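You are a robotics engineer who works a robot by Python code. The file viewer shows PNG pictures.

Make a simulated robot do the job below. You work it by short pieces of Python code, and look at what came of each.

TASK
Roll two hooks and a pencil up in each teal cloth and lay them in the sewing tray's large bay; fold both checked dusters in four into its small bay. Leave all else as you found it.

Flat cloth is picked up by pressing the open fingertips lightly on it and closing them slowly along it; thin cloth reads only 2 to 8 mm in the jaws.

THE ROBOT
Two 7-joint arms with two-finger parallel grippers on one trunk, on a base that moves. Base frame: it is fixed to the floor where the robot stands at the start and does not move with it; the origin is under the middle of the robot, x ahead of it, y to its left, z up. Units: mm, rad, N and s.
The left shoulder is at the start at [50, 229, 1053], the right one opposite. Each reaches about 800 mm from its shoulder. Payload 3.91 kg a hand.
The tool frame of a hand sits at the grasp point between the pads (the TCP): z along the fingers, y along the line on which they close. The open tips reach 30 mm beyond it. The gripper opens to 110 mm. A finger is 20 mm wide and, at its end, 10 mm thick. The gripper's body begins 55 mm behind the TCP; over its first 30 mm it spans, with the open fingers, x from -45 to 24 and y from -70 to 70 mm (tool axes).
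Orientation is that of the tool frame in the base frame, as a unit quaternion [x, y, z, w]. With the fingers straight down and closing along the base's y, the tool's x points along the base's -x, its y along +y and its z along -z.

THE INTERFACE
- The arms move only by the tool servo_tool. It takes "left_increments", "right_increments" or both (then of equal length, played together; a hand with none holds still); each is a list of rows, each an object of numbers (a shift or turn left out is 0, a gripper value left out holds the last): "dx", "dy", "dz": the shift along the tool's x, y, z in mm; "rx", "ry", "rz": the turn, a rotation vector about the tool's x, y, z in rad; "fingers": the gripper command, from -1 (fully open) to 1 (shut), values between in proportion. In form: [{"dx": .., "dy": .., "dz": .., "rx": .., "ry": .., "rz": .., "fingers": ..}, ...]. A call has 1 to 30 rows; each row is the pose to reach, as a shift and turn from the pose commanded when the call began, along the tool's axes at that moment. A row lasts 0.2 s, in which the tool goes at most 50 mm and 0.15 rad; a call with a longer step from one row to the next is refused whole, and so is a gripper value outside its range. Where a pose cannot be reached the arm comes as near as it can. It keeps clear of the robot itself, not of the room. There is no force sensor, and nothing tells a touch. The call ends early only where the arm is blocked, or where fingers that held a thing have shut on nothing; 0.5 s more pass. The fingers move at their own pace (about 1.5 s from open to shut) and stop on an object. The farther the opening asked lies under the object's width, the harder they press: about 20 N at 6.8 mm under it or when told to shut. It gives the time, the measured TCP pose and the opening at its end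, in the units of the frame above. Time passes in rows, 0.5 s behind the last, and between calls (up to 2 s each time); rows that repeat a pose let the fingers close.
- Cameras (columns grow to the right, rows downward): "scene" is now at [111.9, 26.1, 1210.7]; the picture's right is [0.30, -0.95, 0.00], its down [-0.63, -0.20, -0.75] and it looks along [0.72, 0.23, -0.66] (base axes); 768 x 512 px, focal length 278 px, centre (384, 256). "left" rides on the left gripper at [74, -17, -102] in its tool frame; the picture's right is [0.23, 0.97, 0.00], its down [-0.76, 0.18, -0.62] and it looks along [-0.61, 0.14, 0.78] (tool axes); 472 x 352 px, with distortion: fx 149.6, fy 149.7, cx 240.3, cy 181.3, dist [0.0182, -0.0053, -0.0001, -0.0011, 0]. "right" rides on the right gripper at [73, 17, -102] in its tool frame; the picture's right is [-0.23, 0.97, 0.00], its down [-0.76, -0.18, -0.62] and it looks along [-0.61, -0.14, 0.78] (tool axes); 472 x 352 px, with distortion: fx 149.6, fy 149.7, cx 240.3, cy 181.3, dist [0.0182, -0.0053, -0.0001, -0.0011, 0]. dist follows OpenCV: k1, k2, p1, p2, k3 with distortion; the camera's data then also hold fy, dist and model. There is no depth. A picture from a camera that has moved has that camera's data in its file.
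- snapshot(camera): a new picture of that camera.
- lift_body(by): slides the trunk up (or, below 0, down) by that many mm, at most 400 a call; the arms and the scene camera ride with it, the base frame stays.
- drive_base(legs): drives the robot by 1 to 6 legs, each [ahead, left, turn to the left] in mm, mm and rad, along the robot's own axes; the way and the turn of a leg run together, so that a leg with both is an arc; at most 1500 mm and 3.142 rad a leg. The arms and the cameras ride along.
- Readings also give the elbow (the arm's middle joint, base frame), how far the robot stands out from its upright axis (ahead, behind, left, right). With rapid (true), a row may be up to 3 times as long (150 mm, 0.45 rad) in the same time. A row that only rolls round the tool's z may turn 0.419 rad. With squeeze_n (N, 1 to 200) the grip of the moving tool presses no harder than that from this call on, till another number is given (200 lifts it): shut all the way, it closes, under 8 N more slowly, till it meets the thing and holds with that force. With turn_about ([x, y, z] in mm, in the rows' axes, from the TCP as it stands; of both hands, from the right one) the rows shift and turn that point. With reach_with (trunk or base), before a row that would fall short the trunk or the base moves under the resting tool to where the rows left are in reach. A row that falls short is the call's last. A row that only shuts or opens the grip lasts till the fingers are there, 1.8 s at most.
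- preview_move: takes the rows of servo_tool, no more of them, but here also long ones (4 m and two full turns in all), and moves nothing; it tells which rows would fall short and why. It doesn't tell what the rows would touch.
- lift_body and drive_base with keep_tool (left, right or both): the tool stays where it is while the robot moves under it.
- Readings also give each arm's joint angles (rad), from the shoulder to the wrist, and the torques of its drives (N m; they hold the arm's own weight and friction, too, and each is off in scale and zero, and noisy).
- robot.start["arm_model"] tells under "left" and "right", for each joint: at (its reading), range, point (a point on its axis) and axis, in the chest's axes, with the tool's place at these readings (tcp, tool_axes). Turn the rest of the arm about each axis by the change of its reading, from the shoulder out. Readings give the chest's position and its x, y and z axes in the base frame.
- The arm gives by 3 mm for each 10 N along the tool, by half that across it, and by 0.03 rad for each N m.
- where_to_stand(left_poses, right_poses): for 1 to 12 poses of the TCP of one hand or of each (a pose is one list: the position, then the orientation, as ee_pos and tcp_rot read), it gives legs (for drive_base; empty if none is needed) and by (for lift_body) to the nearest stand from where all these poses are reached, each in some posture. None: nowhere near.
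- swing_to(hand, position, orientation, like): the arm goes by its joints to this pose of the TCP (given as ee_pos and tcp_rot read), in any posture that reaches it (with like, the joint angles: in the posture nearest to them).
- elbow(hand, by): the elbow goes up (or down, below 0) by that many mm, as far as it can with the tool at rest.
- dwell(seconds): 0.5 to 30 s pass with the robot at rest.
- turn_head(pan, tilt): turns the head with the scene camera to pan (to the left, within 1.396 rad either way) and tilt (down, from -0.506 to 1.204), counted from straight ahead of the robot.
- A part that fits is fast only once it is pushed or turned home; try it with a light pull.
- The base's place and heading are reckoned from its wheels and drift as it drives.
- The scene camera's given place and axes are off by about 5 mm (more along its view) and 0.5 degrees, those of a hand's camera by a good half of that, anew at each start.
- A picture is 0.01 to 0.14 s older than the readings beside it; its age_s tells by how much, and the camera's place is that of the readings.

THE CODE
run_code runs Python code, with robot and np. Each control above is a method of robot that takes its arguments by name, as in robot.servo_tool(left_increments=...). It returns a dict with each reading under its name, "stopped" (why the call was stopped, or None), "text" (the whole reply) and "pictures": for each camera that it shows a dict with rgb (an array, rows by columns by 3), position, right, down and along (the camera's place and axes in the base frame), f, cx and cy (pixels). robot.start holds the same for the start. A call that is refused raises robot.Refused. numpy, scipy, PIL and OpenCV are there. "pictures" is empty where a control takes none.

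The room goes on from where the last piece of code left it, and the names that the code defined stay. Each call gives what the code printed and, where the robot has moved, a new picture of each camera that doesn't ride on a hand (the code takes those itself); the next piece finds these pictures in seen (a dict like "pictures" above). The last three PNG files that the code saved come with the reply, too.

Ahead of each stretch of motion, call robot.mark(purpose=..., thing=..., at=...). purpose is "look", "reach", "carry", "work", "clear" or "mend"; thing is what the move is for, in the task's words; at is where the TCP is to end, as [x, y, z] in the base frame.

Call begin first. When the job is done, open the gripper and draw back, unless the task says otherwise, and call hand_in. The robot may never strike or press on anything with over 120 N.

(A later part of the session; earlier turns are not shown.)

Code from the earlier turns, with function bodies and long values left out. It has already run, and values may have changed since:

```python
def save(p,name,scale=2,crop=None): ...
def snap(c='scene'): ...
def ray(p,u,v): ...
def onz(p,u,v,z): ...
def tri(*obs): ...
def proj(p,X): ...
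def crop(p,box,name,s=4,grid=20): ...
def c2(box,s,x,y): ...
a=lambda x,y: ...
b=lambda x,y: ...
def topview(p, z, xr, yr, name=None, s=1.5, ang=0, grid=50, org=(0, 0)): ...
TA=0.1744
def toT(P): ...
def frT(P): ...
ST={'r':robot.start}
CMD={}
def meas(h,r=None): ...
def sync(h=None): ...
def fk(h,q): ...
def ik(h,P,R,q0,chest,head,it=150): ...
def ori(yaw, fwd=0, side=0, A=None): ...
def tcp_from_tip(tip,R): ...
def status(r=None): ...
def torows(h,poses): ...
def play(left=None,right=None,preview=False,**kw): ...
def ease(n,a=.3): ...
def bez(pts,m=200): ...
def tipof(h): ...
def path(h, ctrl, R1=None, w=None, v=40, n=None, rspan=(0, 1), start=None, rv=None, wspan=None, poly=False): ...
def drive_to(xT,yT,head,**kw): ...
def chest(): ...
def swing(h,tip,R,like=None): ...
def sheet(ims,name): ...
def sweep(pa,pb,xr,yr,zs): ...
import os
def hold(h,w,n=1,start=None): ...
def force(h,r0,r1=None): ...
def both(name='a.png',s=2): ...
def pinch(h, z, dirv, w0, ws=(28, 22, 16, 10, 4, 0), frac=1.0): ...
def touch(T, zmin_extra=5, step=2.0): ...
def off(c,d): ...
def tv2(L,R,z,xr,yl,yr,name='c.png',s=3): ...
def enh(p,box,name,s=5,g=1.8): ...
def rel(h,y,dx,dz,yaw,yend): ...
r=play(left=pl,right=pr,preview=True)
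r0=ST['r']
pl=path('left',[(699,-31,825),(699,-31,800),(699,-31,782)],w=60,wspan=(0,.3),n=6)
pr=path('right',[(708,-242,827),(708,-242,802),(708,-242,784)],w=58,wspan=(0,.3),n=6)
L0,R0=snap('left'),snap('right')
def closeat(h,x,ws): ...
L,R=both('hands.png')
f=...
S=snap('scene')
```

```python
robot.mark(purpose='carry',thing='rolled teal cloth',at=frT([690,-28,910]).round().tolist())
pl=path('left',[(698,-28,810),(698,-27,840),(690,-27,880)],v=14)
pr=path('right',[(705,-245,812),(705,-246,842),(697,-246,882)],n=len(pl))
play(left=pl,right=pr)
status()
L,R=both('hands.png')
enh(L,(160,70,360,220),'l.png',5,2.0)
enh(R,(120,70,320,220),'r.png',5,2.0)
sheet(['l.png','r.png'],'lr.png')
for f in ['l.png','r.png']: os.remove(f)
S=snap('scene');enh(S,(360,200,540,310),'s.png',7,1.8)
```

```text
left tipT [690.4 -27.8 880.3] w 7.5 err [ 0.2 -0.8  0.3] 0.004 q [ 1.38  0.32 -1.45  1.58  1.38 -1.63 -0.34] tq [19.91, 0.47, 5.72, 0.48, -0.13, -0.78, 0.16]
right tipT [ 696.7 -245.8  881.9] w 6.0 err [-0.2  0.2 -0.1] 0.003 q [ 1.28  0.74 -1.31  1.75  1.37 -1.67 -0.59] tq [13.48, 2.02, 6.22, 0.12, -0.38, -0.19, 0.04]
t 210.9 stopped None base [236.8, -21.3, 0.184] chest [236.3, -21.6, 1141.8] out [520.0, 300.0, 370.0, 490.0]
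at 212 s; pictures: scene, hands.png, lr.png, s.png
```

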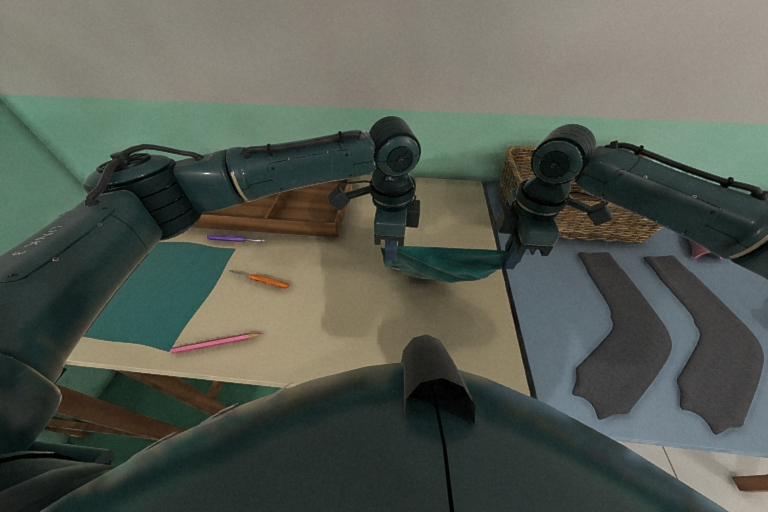

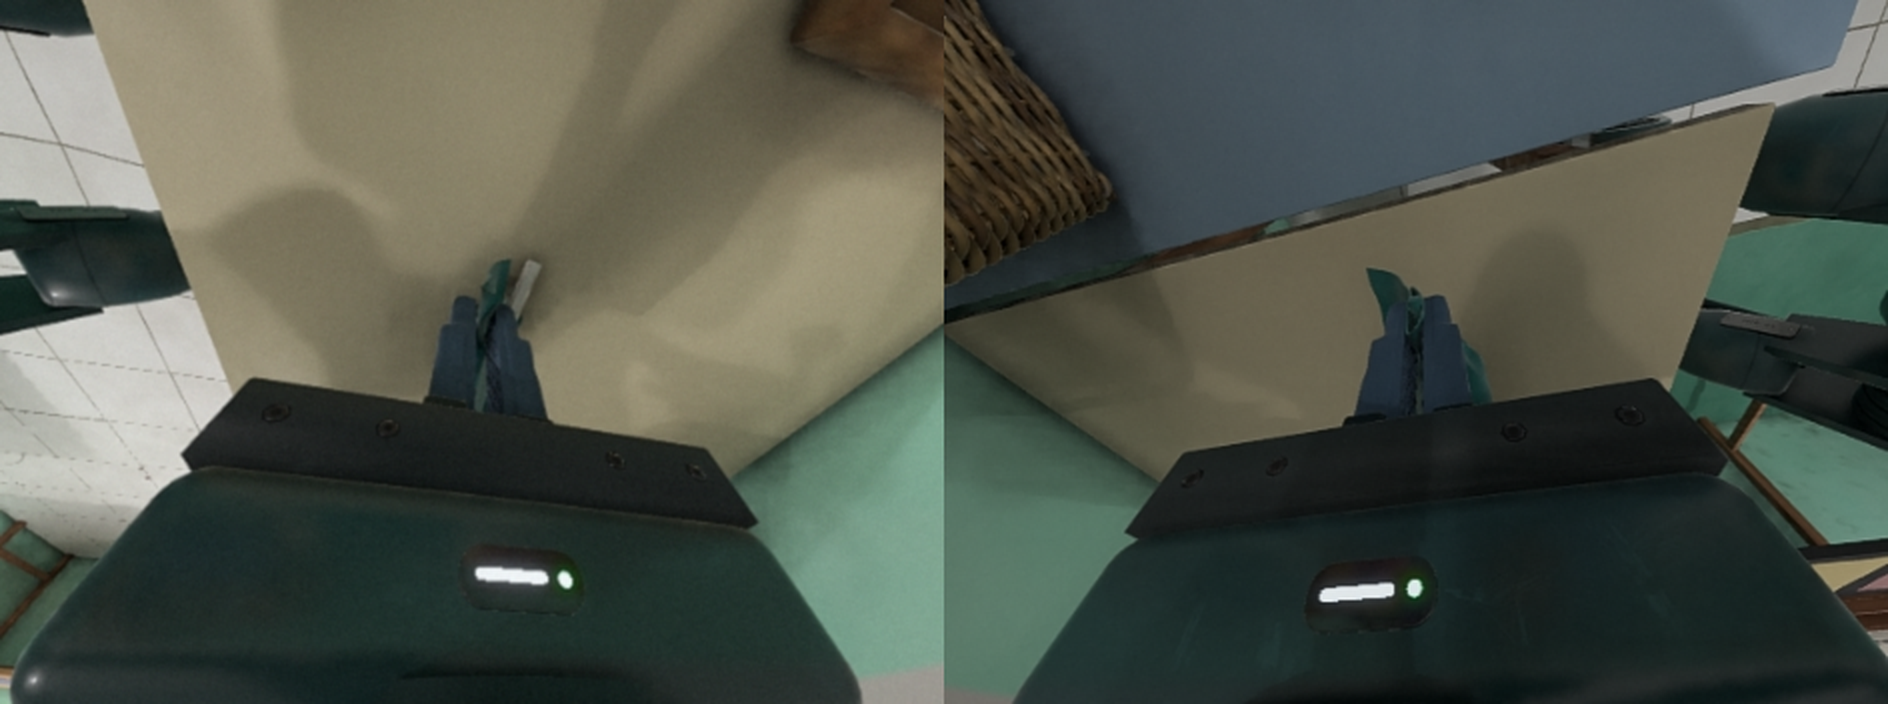

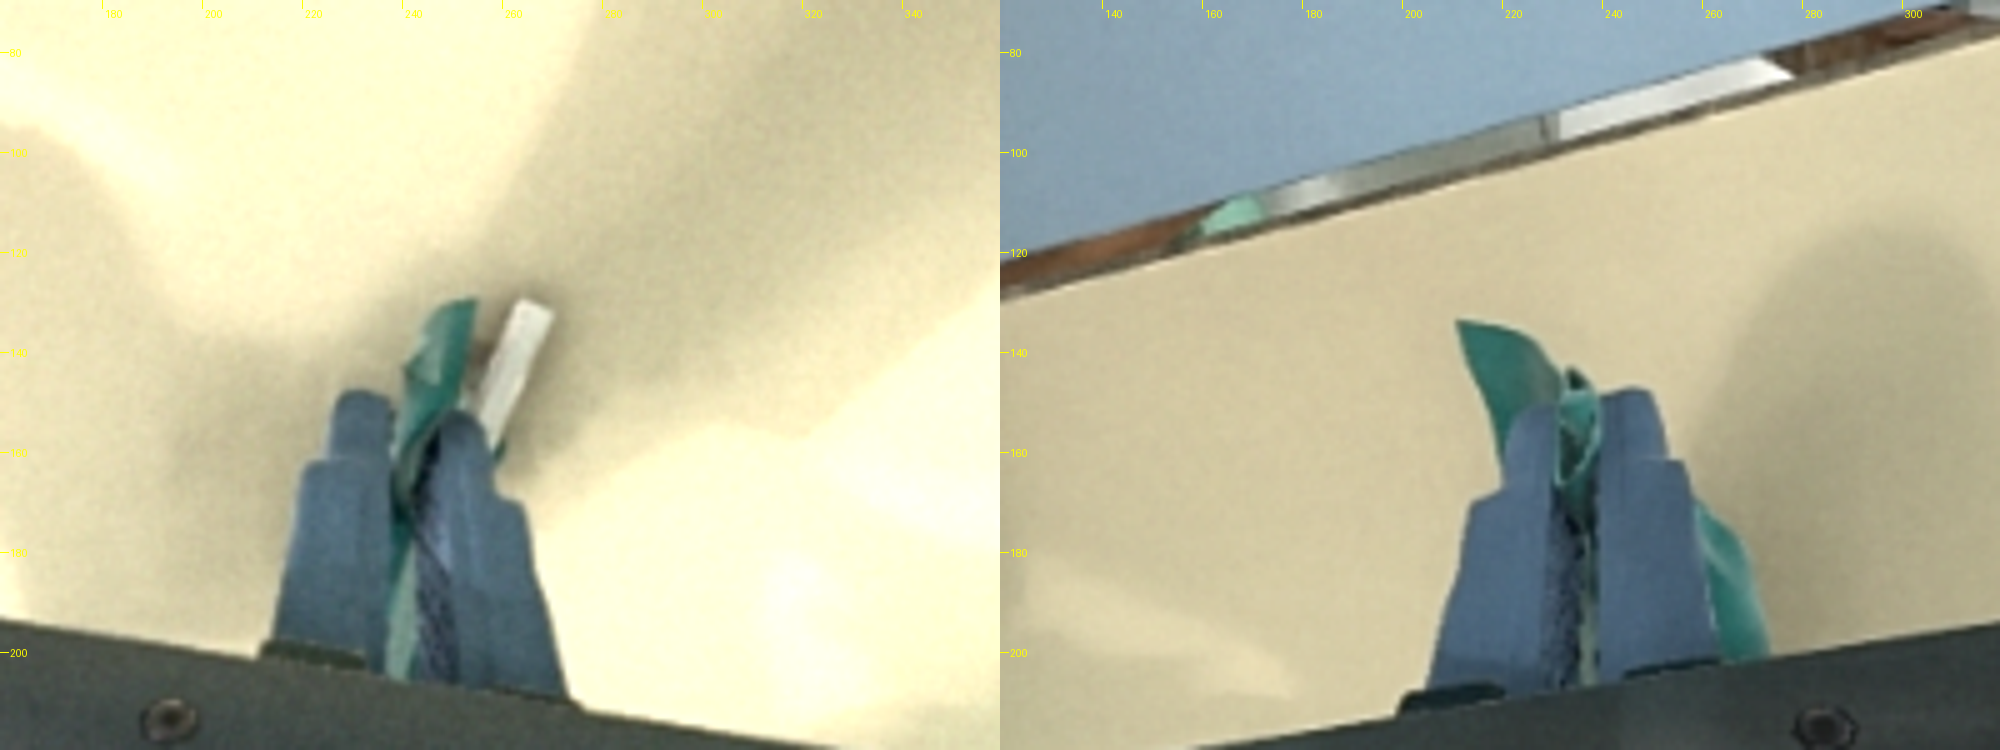

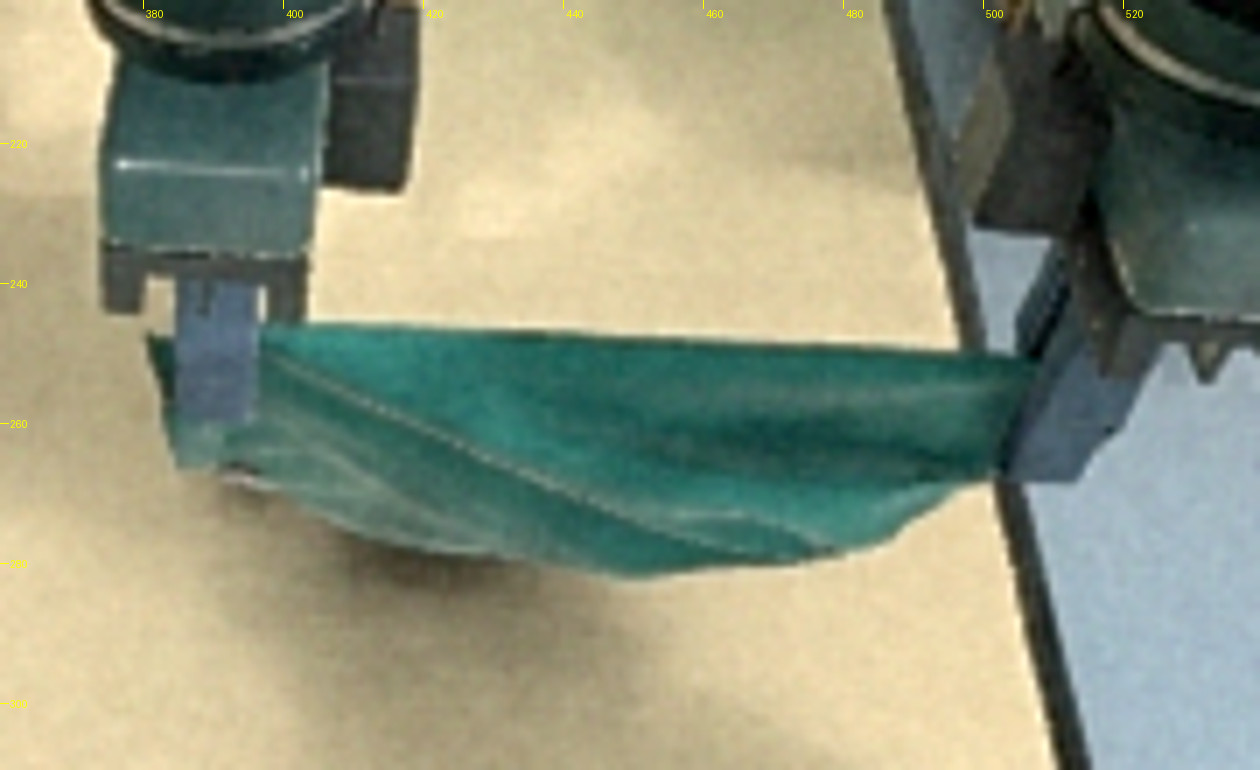

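```python
print(toT(tri([(L,267,131),(S,391.5,267.5)])[0]) if False else '')
try:
    o=tri([L,S],[(267,131),(391.5,267.5)]);print(o)
except Exception as e: print(e)
for z in (786,795,805,815,825):
    print(z,toT(onz(L,267,131,z)).round(),toT(onz(S,391.5,267.5,z)).round(), toT(onz(S,450,281.5,z)).round(), toT(onz(S,420,278,z)).round())
enh(L,(215,110,295,210),'l.png',10,1.7)
enh(S,(370,235,450,295),'s.png',12,1.8)
```

```text
not enough values to unpack (expected 3, got 2)
786 [732. -25. 786.] [744. -29. 786.] [ 717. -162.  786.] [720. -96. 786.]
795 [729. -23. 795.] [736. -30. 795.] [ 710. -160.  795.] [713. -95. 795.]
805 [727. -19. 805.] [728. -30. 805.] [ 703. -158.  805.] [706. -94. 805.]
815 [724. -16. 815.] [720. -31. 815.] [ 695. -156.  815.] [698. -93. 815.]
825 [722. -13. 825.] [712. -31. 825.] [ 688. -154.  825.] [690. -92. 825.]
at 212 s; pictures: l.png, s.png
```

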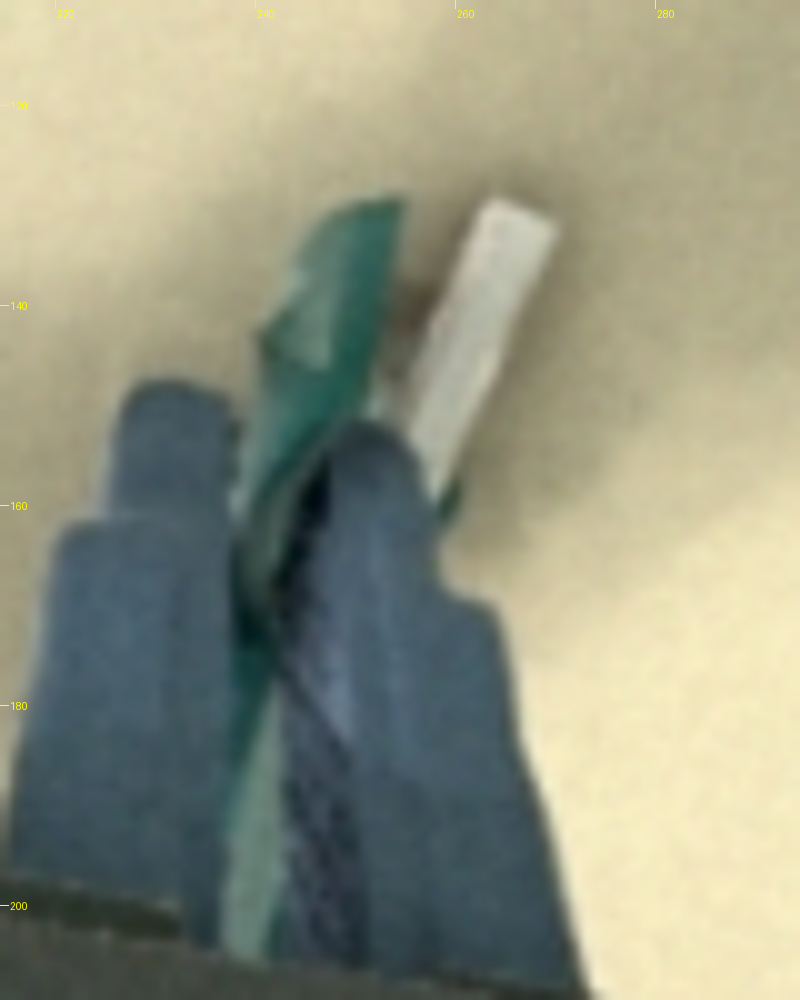

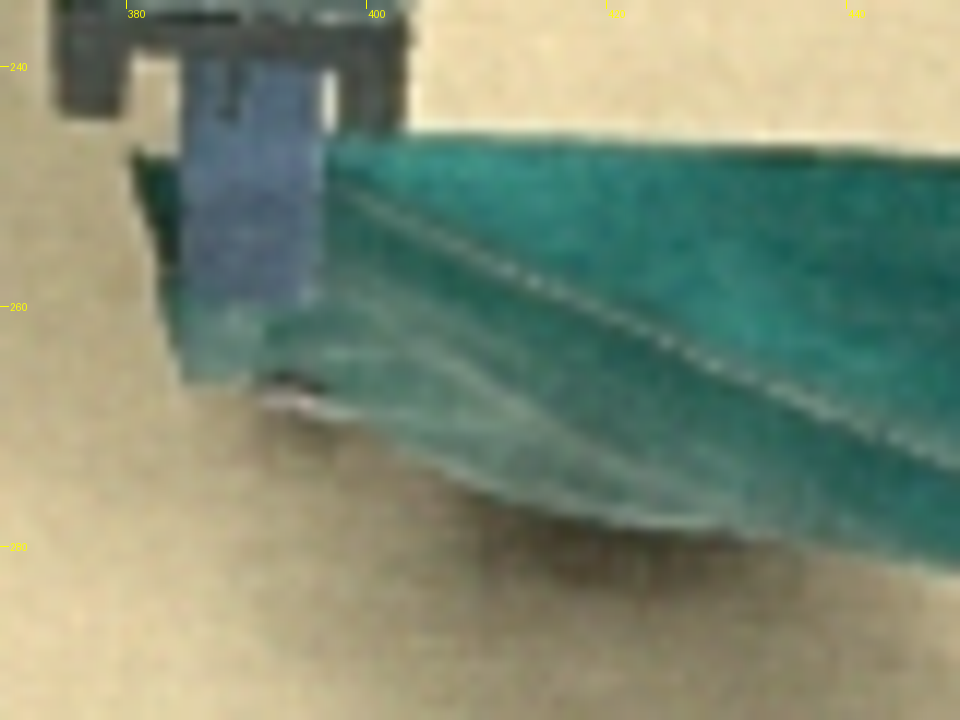

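```python
robot.mark(purpose='mend',thing='rolled teal cloth',at=frT([665,-28,825]).round().tolist())
pl=path('left',[(675,-26,850),(655,-26,815),(652,-26,795)],v=16)
pr=path('right',[(700,-245,850),(703,-243,815),(703,-243,788)],n=len(pl))
play(left=pl,right=pr)
pl=hold('left',26,1);pr=hold('right',30,1)
pl+=path('left',[(652,-26,830),(665,-35,862)],start=pl[-1],n=4,w=34)
pr+=path('right',[(703,-243,830),(690,-228,864)],start=pr[-1],n=4,w=34)
play(left=pl,right=pr,squeeze_n=200)
status()
L,R=both('hands.png')
tv2(L,R,788,(580,820),(-130,30),(-290,-130),'c.png',4)
S=snap('scene');enh(S,(350,220,530,340),'s.png',7,1.8)
```

```text
left tipT [665.1 -35.5 862.5] w 33.5 err [-0.1 -0.5  0.5] 0.004 q [ 1.34  0.33 -1.47  1.66  1.35 -1.61 -0.26] tq [17.83, -0.75, 5.72, 1.5, -0.05, 0.09, 0.11]
right tipT [ 689.9 -228.7  863.7] w 34.0 err [-0.  -0.8 -0.3] 0.003 q [ 1.25  0.71 -1.34  1.76  1.34 -1.64 -0.54] tq [13.66, -0.44, 6.51, 0.9, 0.02, 0.33, -0.01]
t 215.7 stopped None base [236.8, -21.3, 0.184] chest [236.2, -21.6, 1141.5] out [510.0, 300.0, 370.0, 480.0]
at 216 s; pictures: scene, hands.png, c.png, s.png
```

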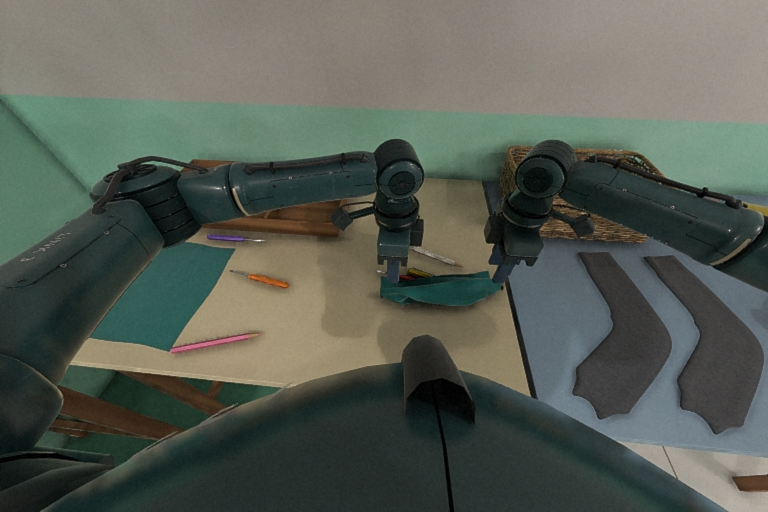

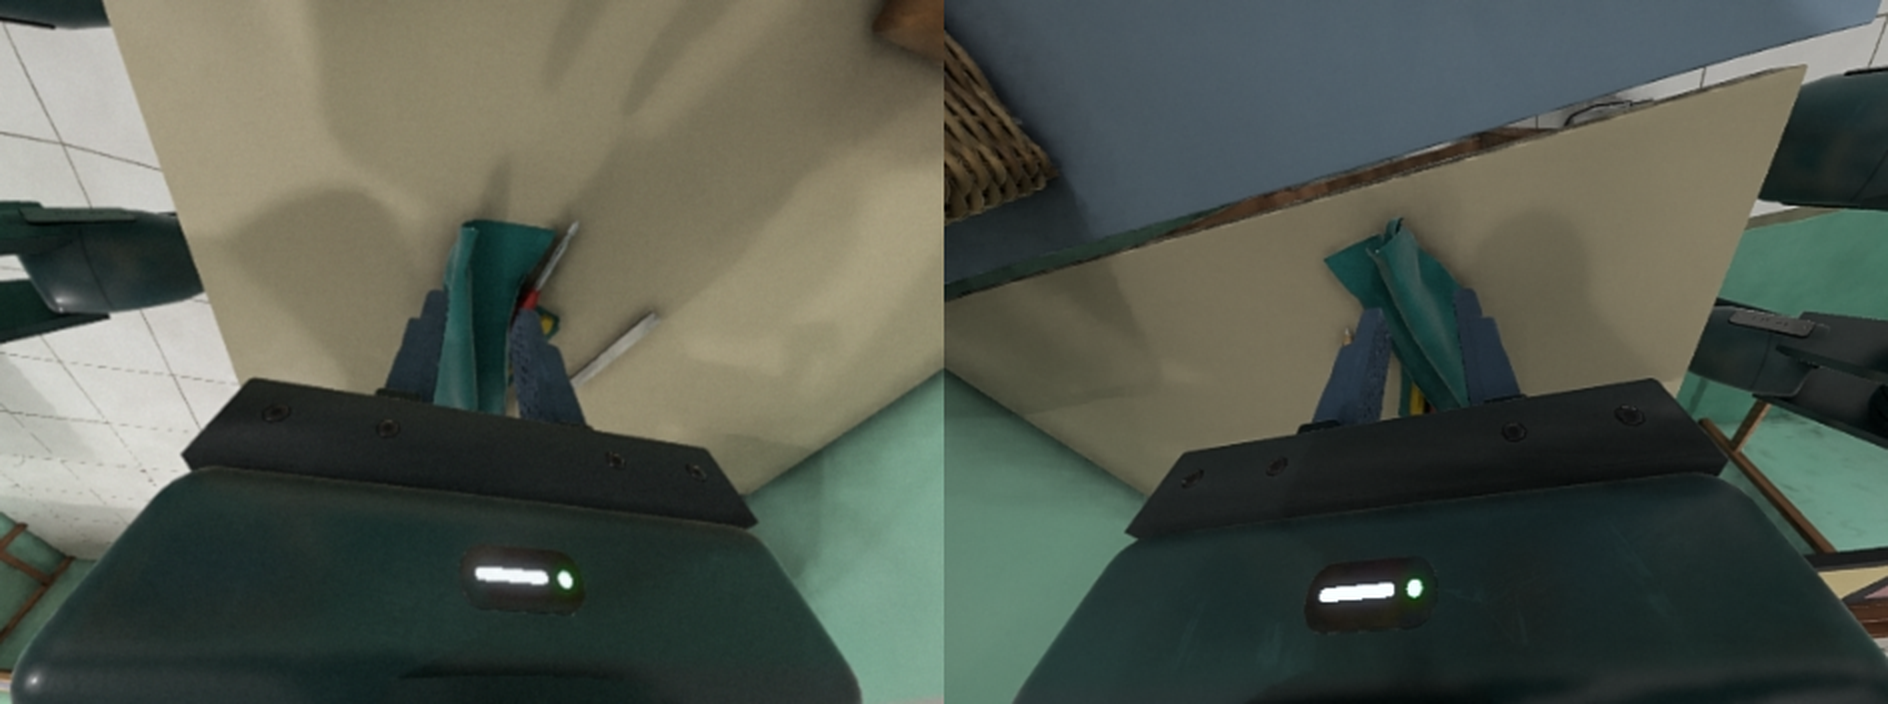

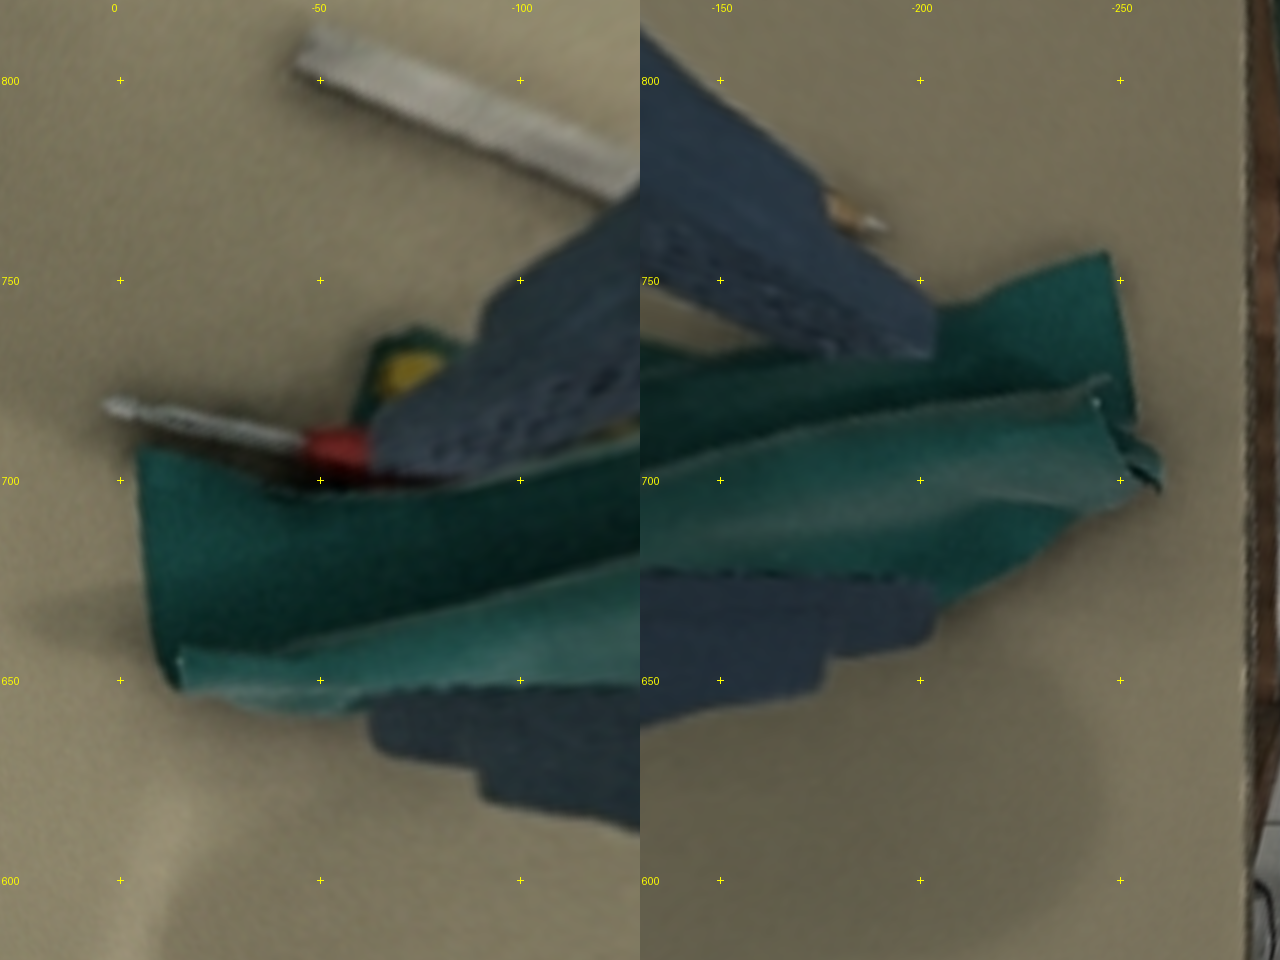

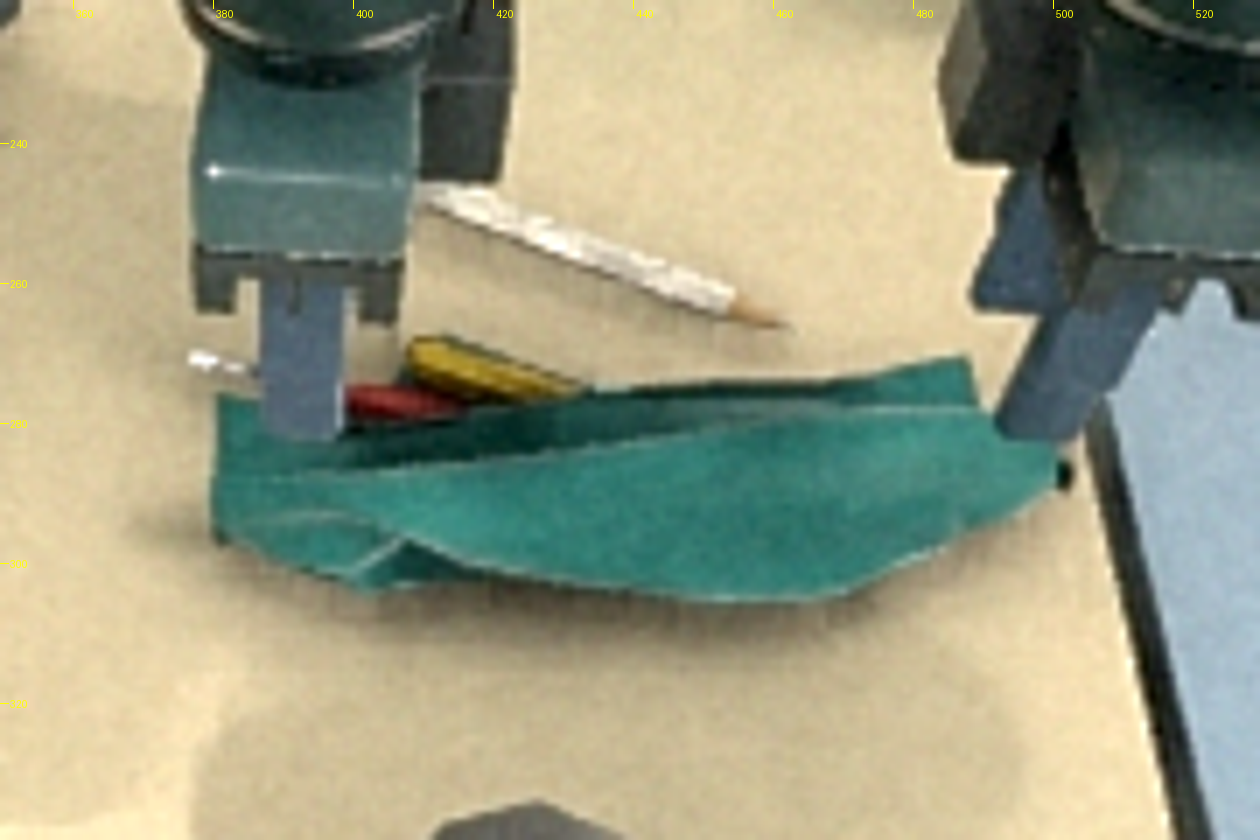

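```python
robot.mark(purpose='mend',thing='teal cloth (outer corners, to spread it)',at=frT([689,-22,808]).round().tolist())
r0=ST['r']
pl=path('left',[(689,-22,850),(689,-22,820),(689,-22,779.5)],R1=ori(80),w=24,v=20,rspan=(0,.5))
pr=path('right',[(749,-233,858),(749,-233,825),(749,-233,780.5)],R1=ori(-80),w=28,n=len(pl),rspan=(0,.5))
play(left=pl,right=pr)
print(force('left',r0),force('right',r0))
L0,R0=snap('left'),snap('right')
dl=(-np.cos(np.radians(10)),np.sin(np.radians(10)),0);dr=(-np.cos(np.radians(10)),-np.sin(np.radians(10)),0)
play(left=pinch('left',779.5,dl,24,ws=(19,14,9,4,0,0)),right=pinch('right',780.5,dr,28,ws=(22,16,10,4,0,0)))
status()
L,R=both('hands.png')
enh(L,(160,70,360,220),'l.png',5,2.0)
enh(R,(120,70,320,220),'r.png',5,2.0)
enh(L0,(160,70,360,220),'l0.png',5,2.0)
enh(R0,(120,70,320,220),'r0.png',5,2.0)
sheet(['l0.png','r0.png'],'lr0.png');sheet(['l.png','r.png'],'lr.png')
for f in ['l.png','r.png','l0.png','r0.png']: os.remove(f)
```

```text
[-0.3  0.2  0.1] [ 0.6  0.7 -5.9]
left tipT [678.7 -20.2 780.1] w 2.0 err [-0.2  0.   0.6] 0.006 q [ 1.23  0.34 -1.58  1.55  1.25 -1.44 -0.52] tq [17.0, -0.52, 4.97, 2.39, 0.02, -0.1, 0.03]
right tipT [ 737.1 -235.   782.4] w 1.8 err [0.4 0.1 1.9] 0.004 q [ 1.17  0.6  -1.42  1.46  1.25 -1.46 -0.89] tq [12.41, 0.51, 4.47, 0.95, -0.17, 0.2, -0.02]
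t 219.5 stopped None base [236.8, -21.3, 0.184] chest [235.7, -21.7, 1142.2] out [560.0, 300.0, 370.0, 460.0]
at 220 s; pictures: scene, hands.png, lr0.png, lr.png
```

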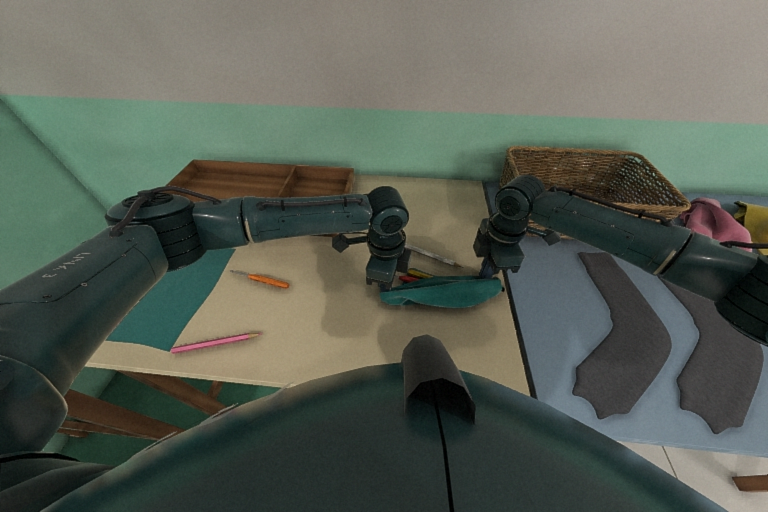

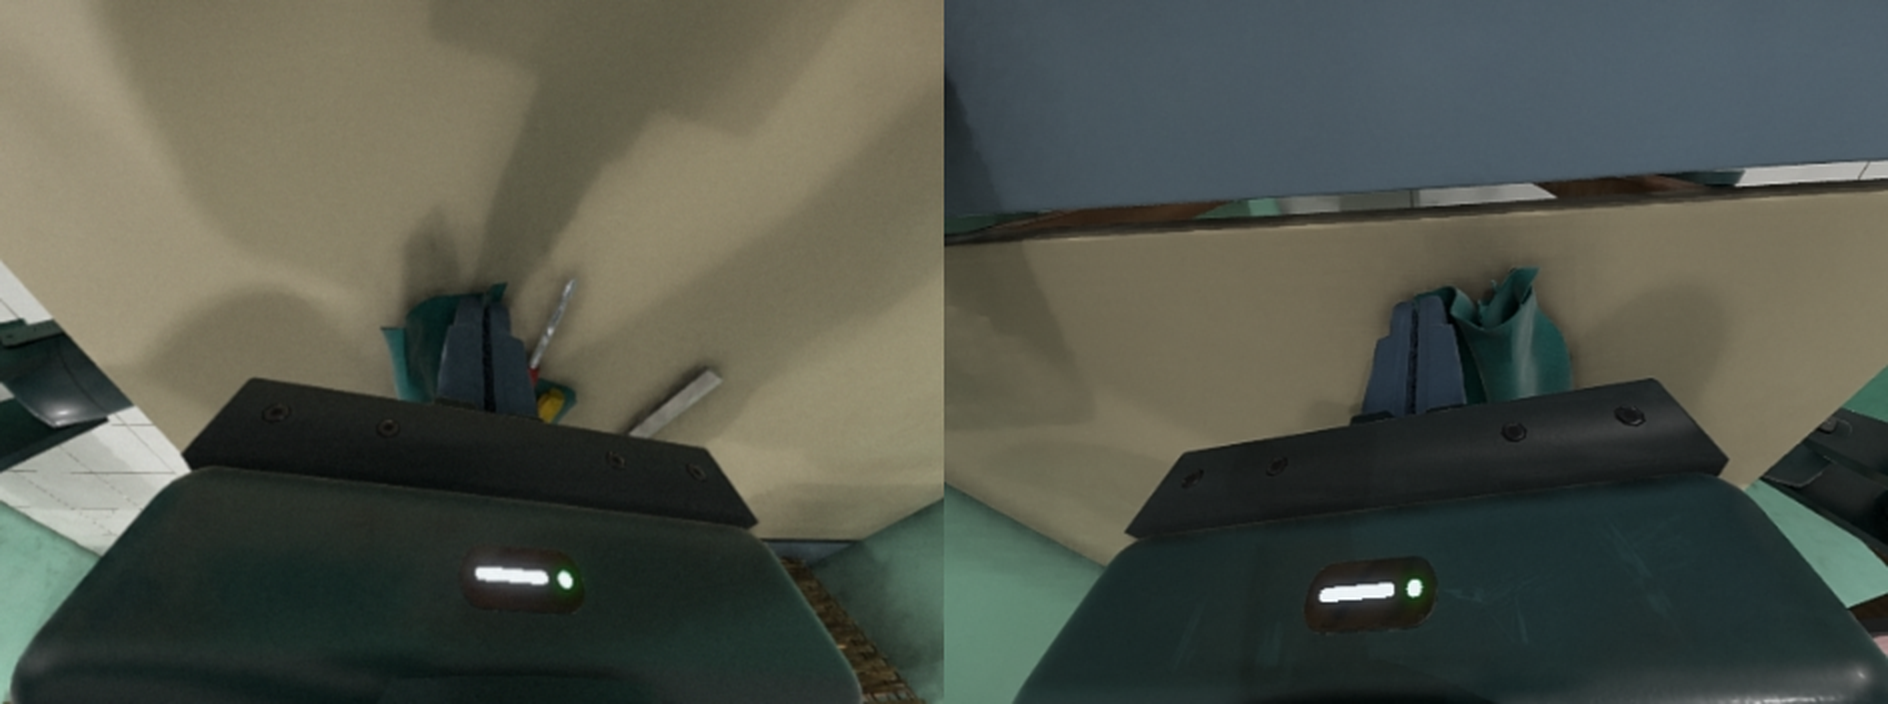

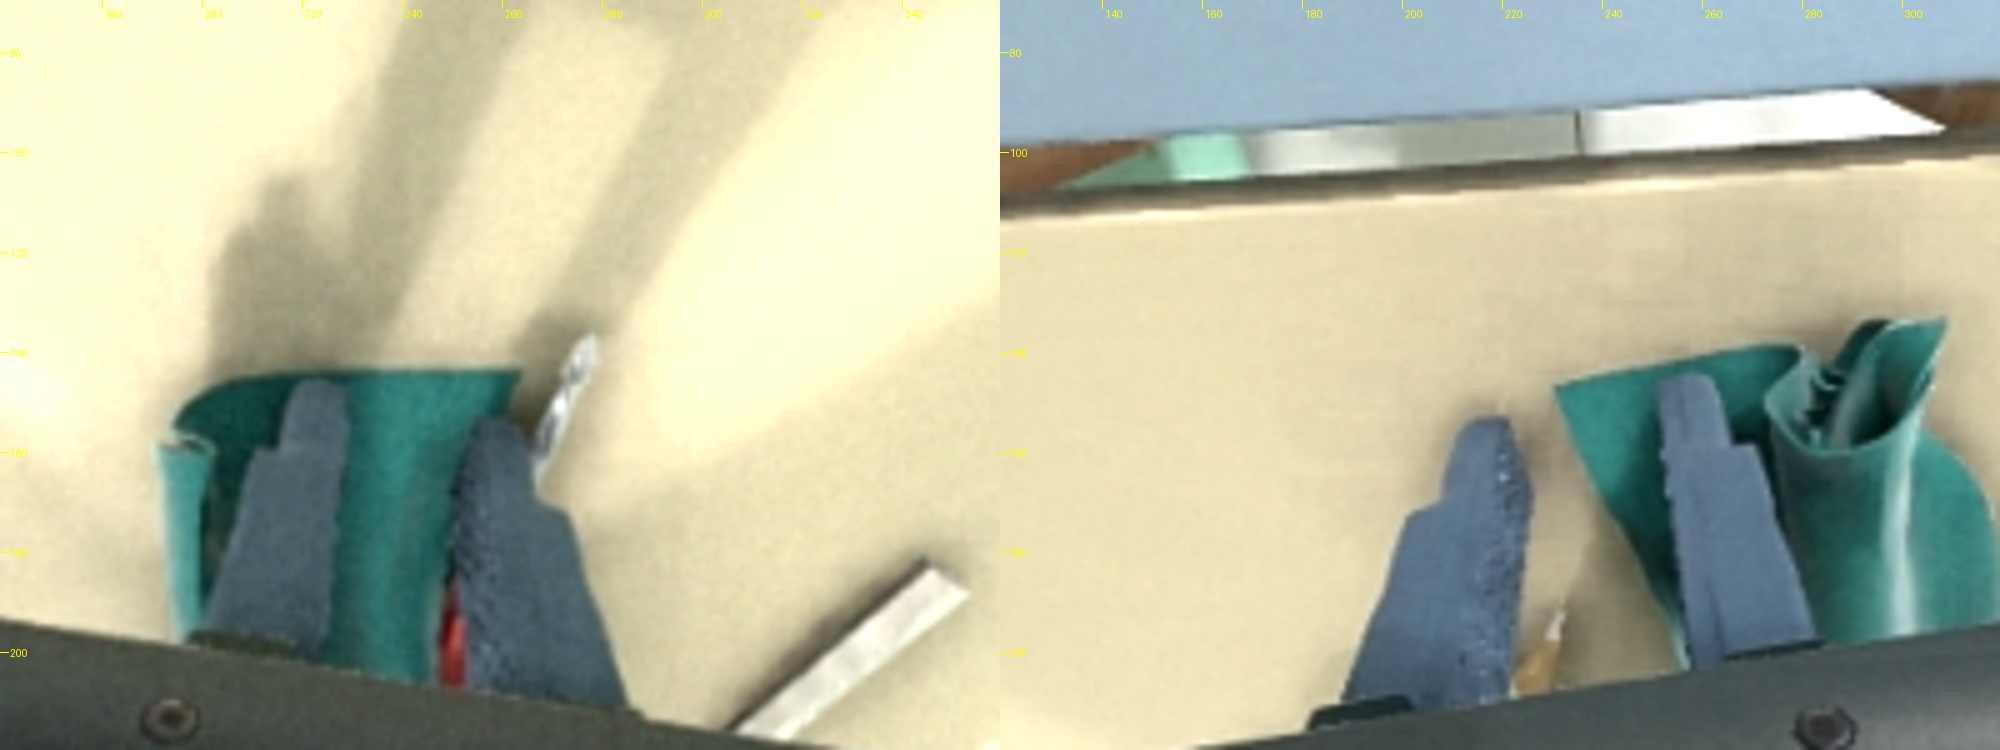

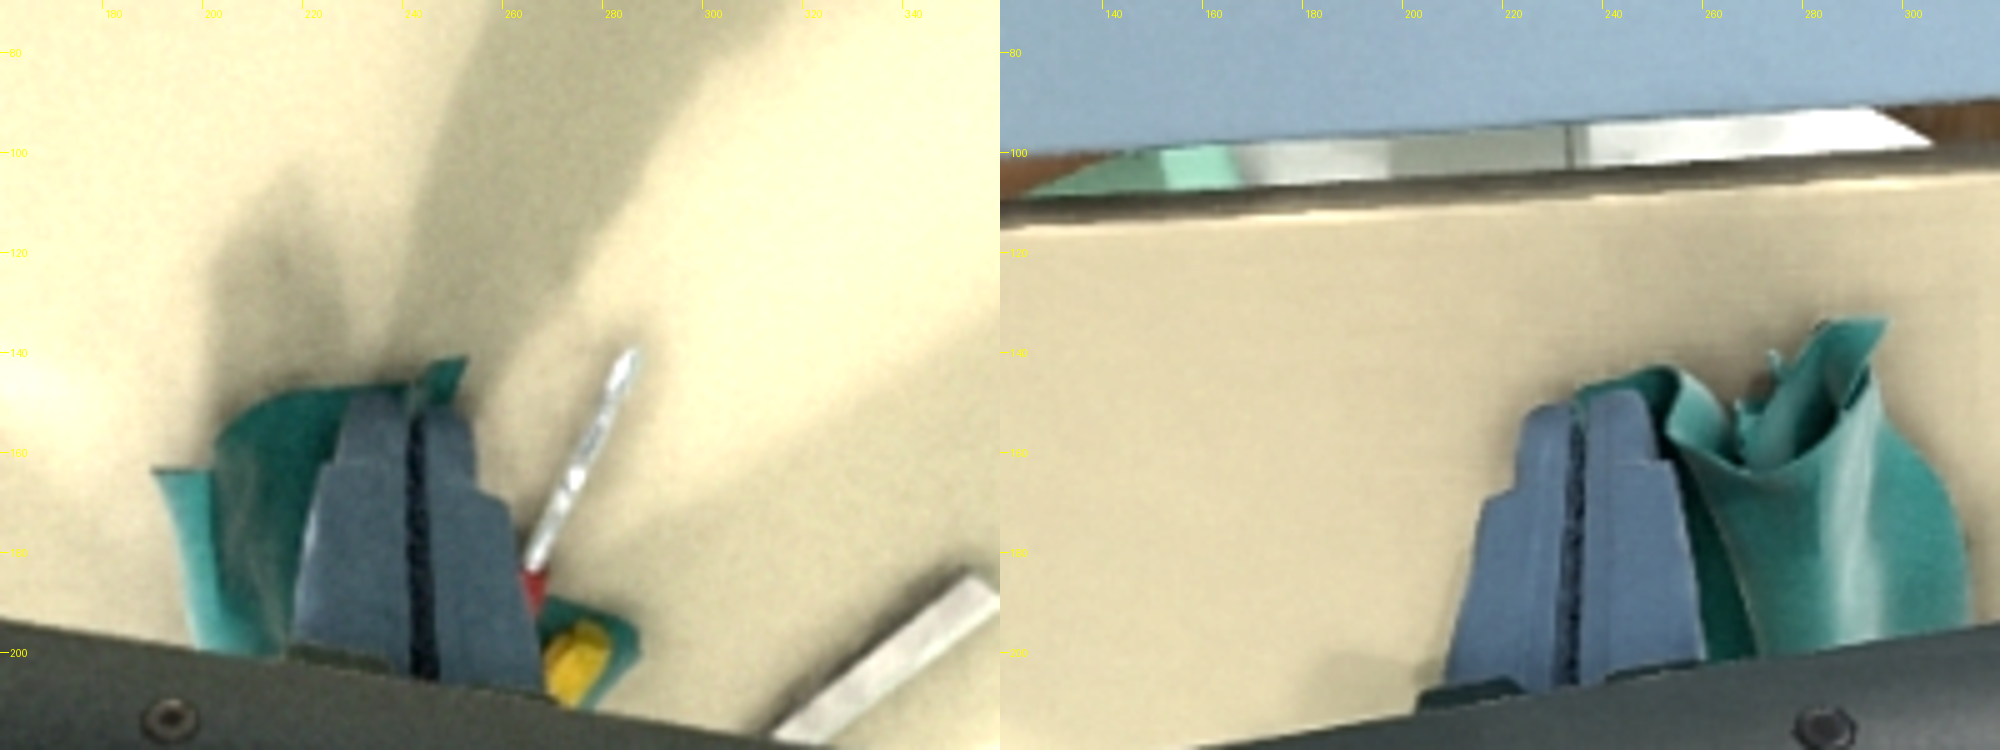

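```python
robot.mark(purpose='mend',thing='teal cloth (spread it flat)',at=frT([590,-14,975]).round().tolist())
pl=path('left',[(680,-19,860),(660,-15,930),(590,-13,945)],R1=ori(90,15),v=22)
pr=path('right',[(730,-236,862),(680,-236,932),(598,-236,947)],R1=ori(-90,15),n=len(pl))
r=play(left=pl,right=pr,preview=True)
if 'every row' in r['text']: play(left=pl,right=pr)
status()
L,R=both('hands.png')
S=snap('scene');enh(S,(340,180,580,360),'s.png',5,1.8)
```

```text
every row is in reach
left tipT [590.5 -12.6 945.1] w 2.0 err [0.6 0.4 0.1] 0.006 q [ 1.47  0.44 -1.42  2.19  1.3  -1.75  0.12] tq [15.01, -1.01, 5.83, -0.09, -0.15, -0.05, 0.05]
right tipT [ 597.8 -235.9  947.2] w 1.8 err [-0.1  0.2  0.2] 0.008 q [ 1.34  0.92 -1.25  2.37  1.31 -1.73 -0.18] tq [9.26, 0.62, 5.03, 0.64, -0.29, 0.31, 0.14]
t 222.6 stopped None base [236.8, -21.3, 0.184] chest [236.0, -21.7, 1142.6] out [400.0, 300.0, 400.0, 530.0]
at 223 s; pictures: scene, hands.png, s.png
```

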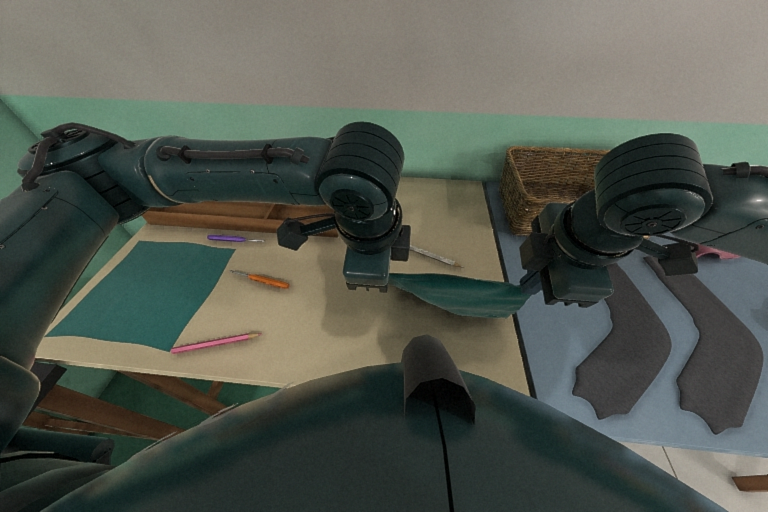

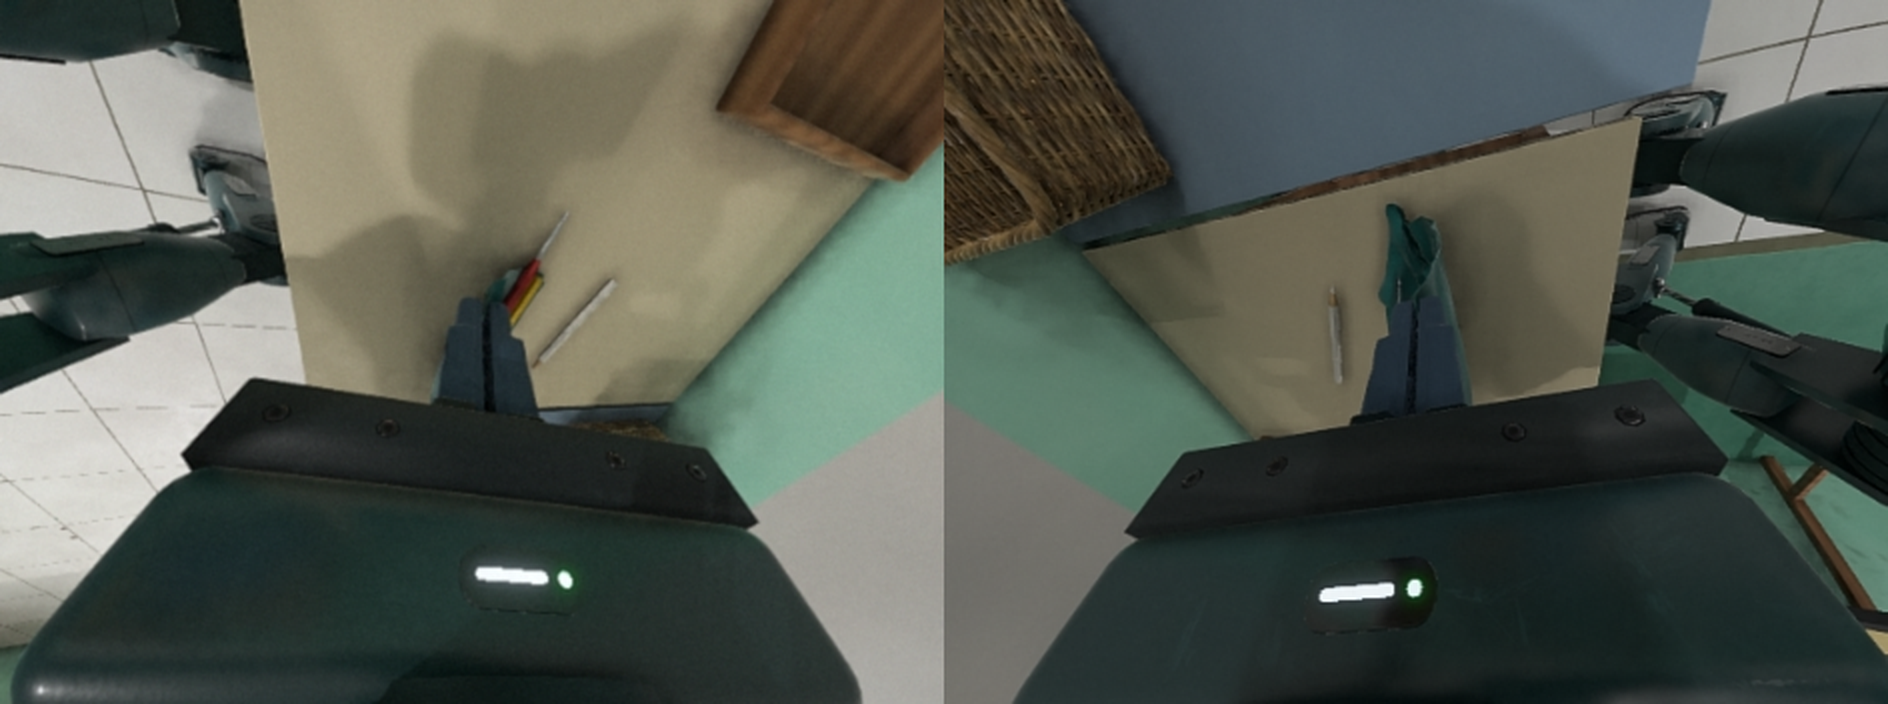

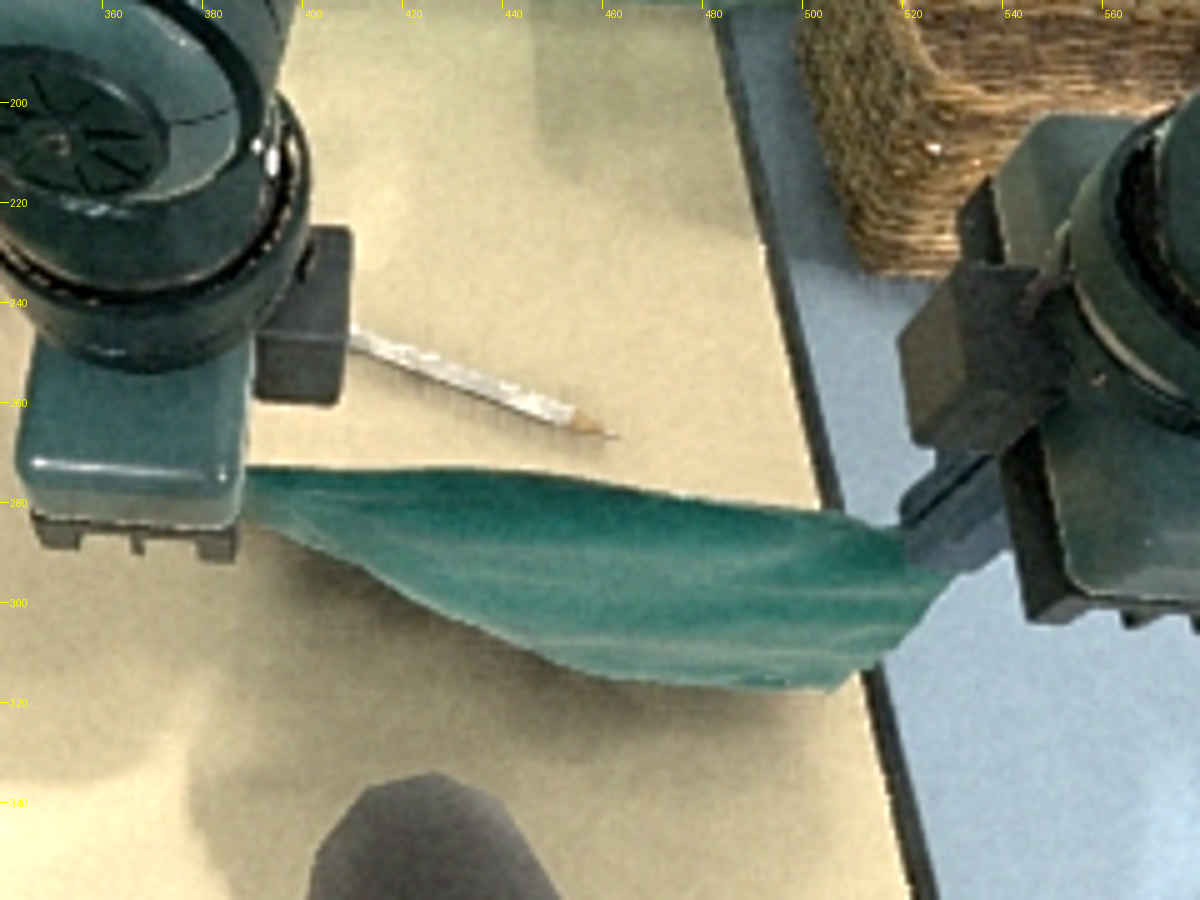

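```python
pl=path('left',[(530,-13,945),(495,-13,900),(492,-13,810)],R1=ori(90,0),v=22)
pr=path('right',[(538,-236,947),(503,-236,902),(500,-236,812)],R1=ori(-90,0),n=len(pl))
r=play(left=pl,right=pr,preview=True)
if 'every row' in r['text']: play(left=pl,right=pr)
status()
L,R=both('hands.png')
S=snap('scene');enh(S,(340,230,580,390),'s.png',5,1.8)
topview(S,786,(500,830),(-300,60),'t.png',3,ang=TA);
```

```text
right hand would fall short: row 5, 6, 7 (row 5: joint 4 at its end (1 is at the shoulder); short by 12.0 mm and 0.017 rad; another posture of the arm reaches the last pose; with reach_with the robot looks for a place from which the rows are in reach)
left tipT [590.5 -12.6 945.1] w 2.0 err [0.6 0.4 0.1] 0.006 q [ 1.47  0.44 -1.42  2.19  1.3  -1.75  0.12] tq [15.01, -1.01, 5.83, -0.09, -0.15, -0.05, 0.05]
right tipT [ 597.8 -235.9  947.2] w 1.8 err [-0.1  0.2  0.2] 0.008 q [ 1.34  0.92 -1.25  2.37  1.31 -1.73 -0.18] tq [9.26, 0.62, 5.03, 0.64, -0.29, 0.31, 0.14]
t 222.6 stopped None base [236.8, -21.3, 0.184] chest [236.0, -21.7, 1142.6] out [400.0, 300.0, 400.0, 530.0]
at 223 s; pictures: scene, hands.png, s.png, t.png
```

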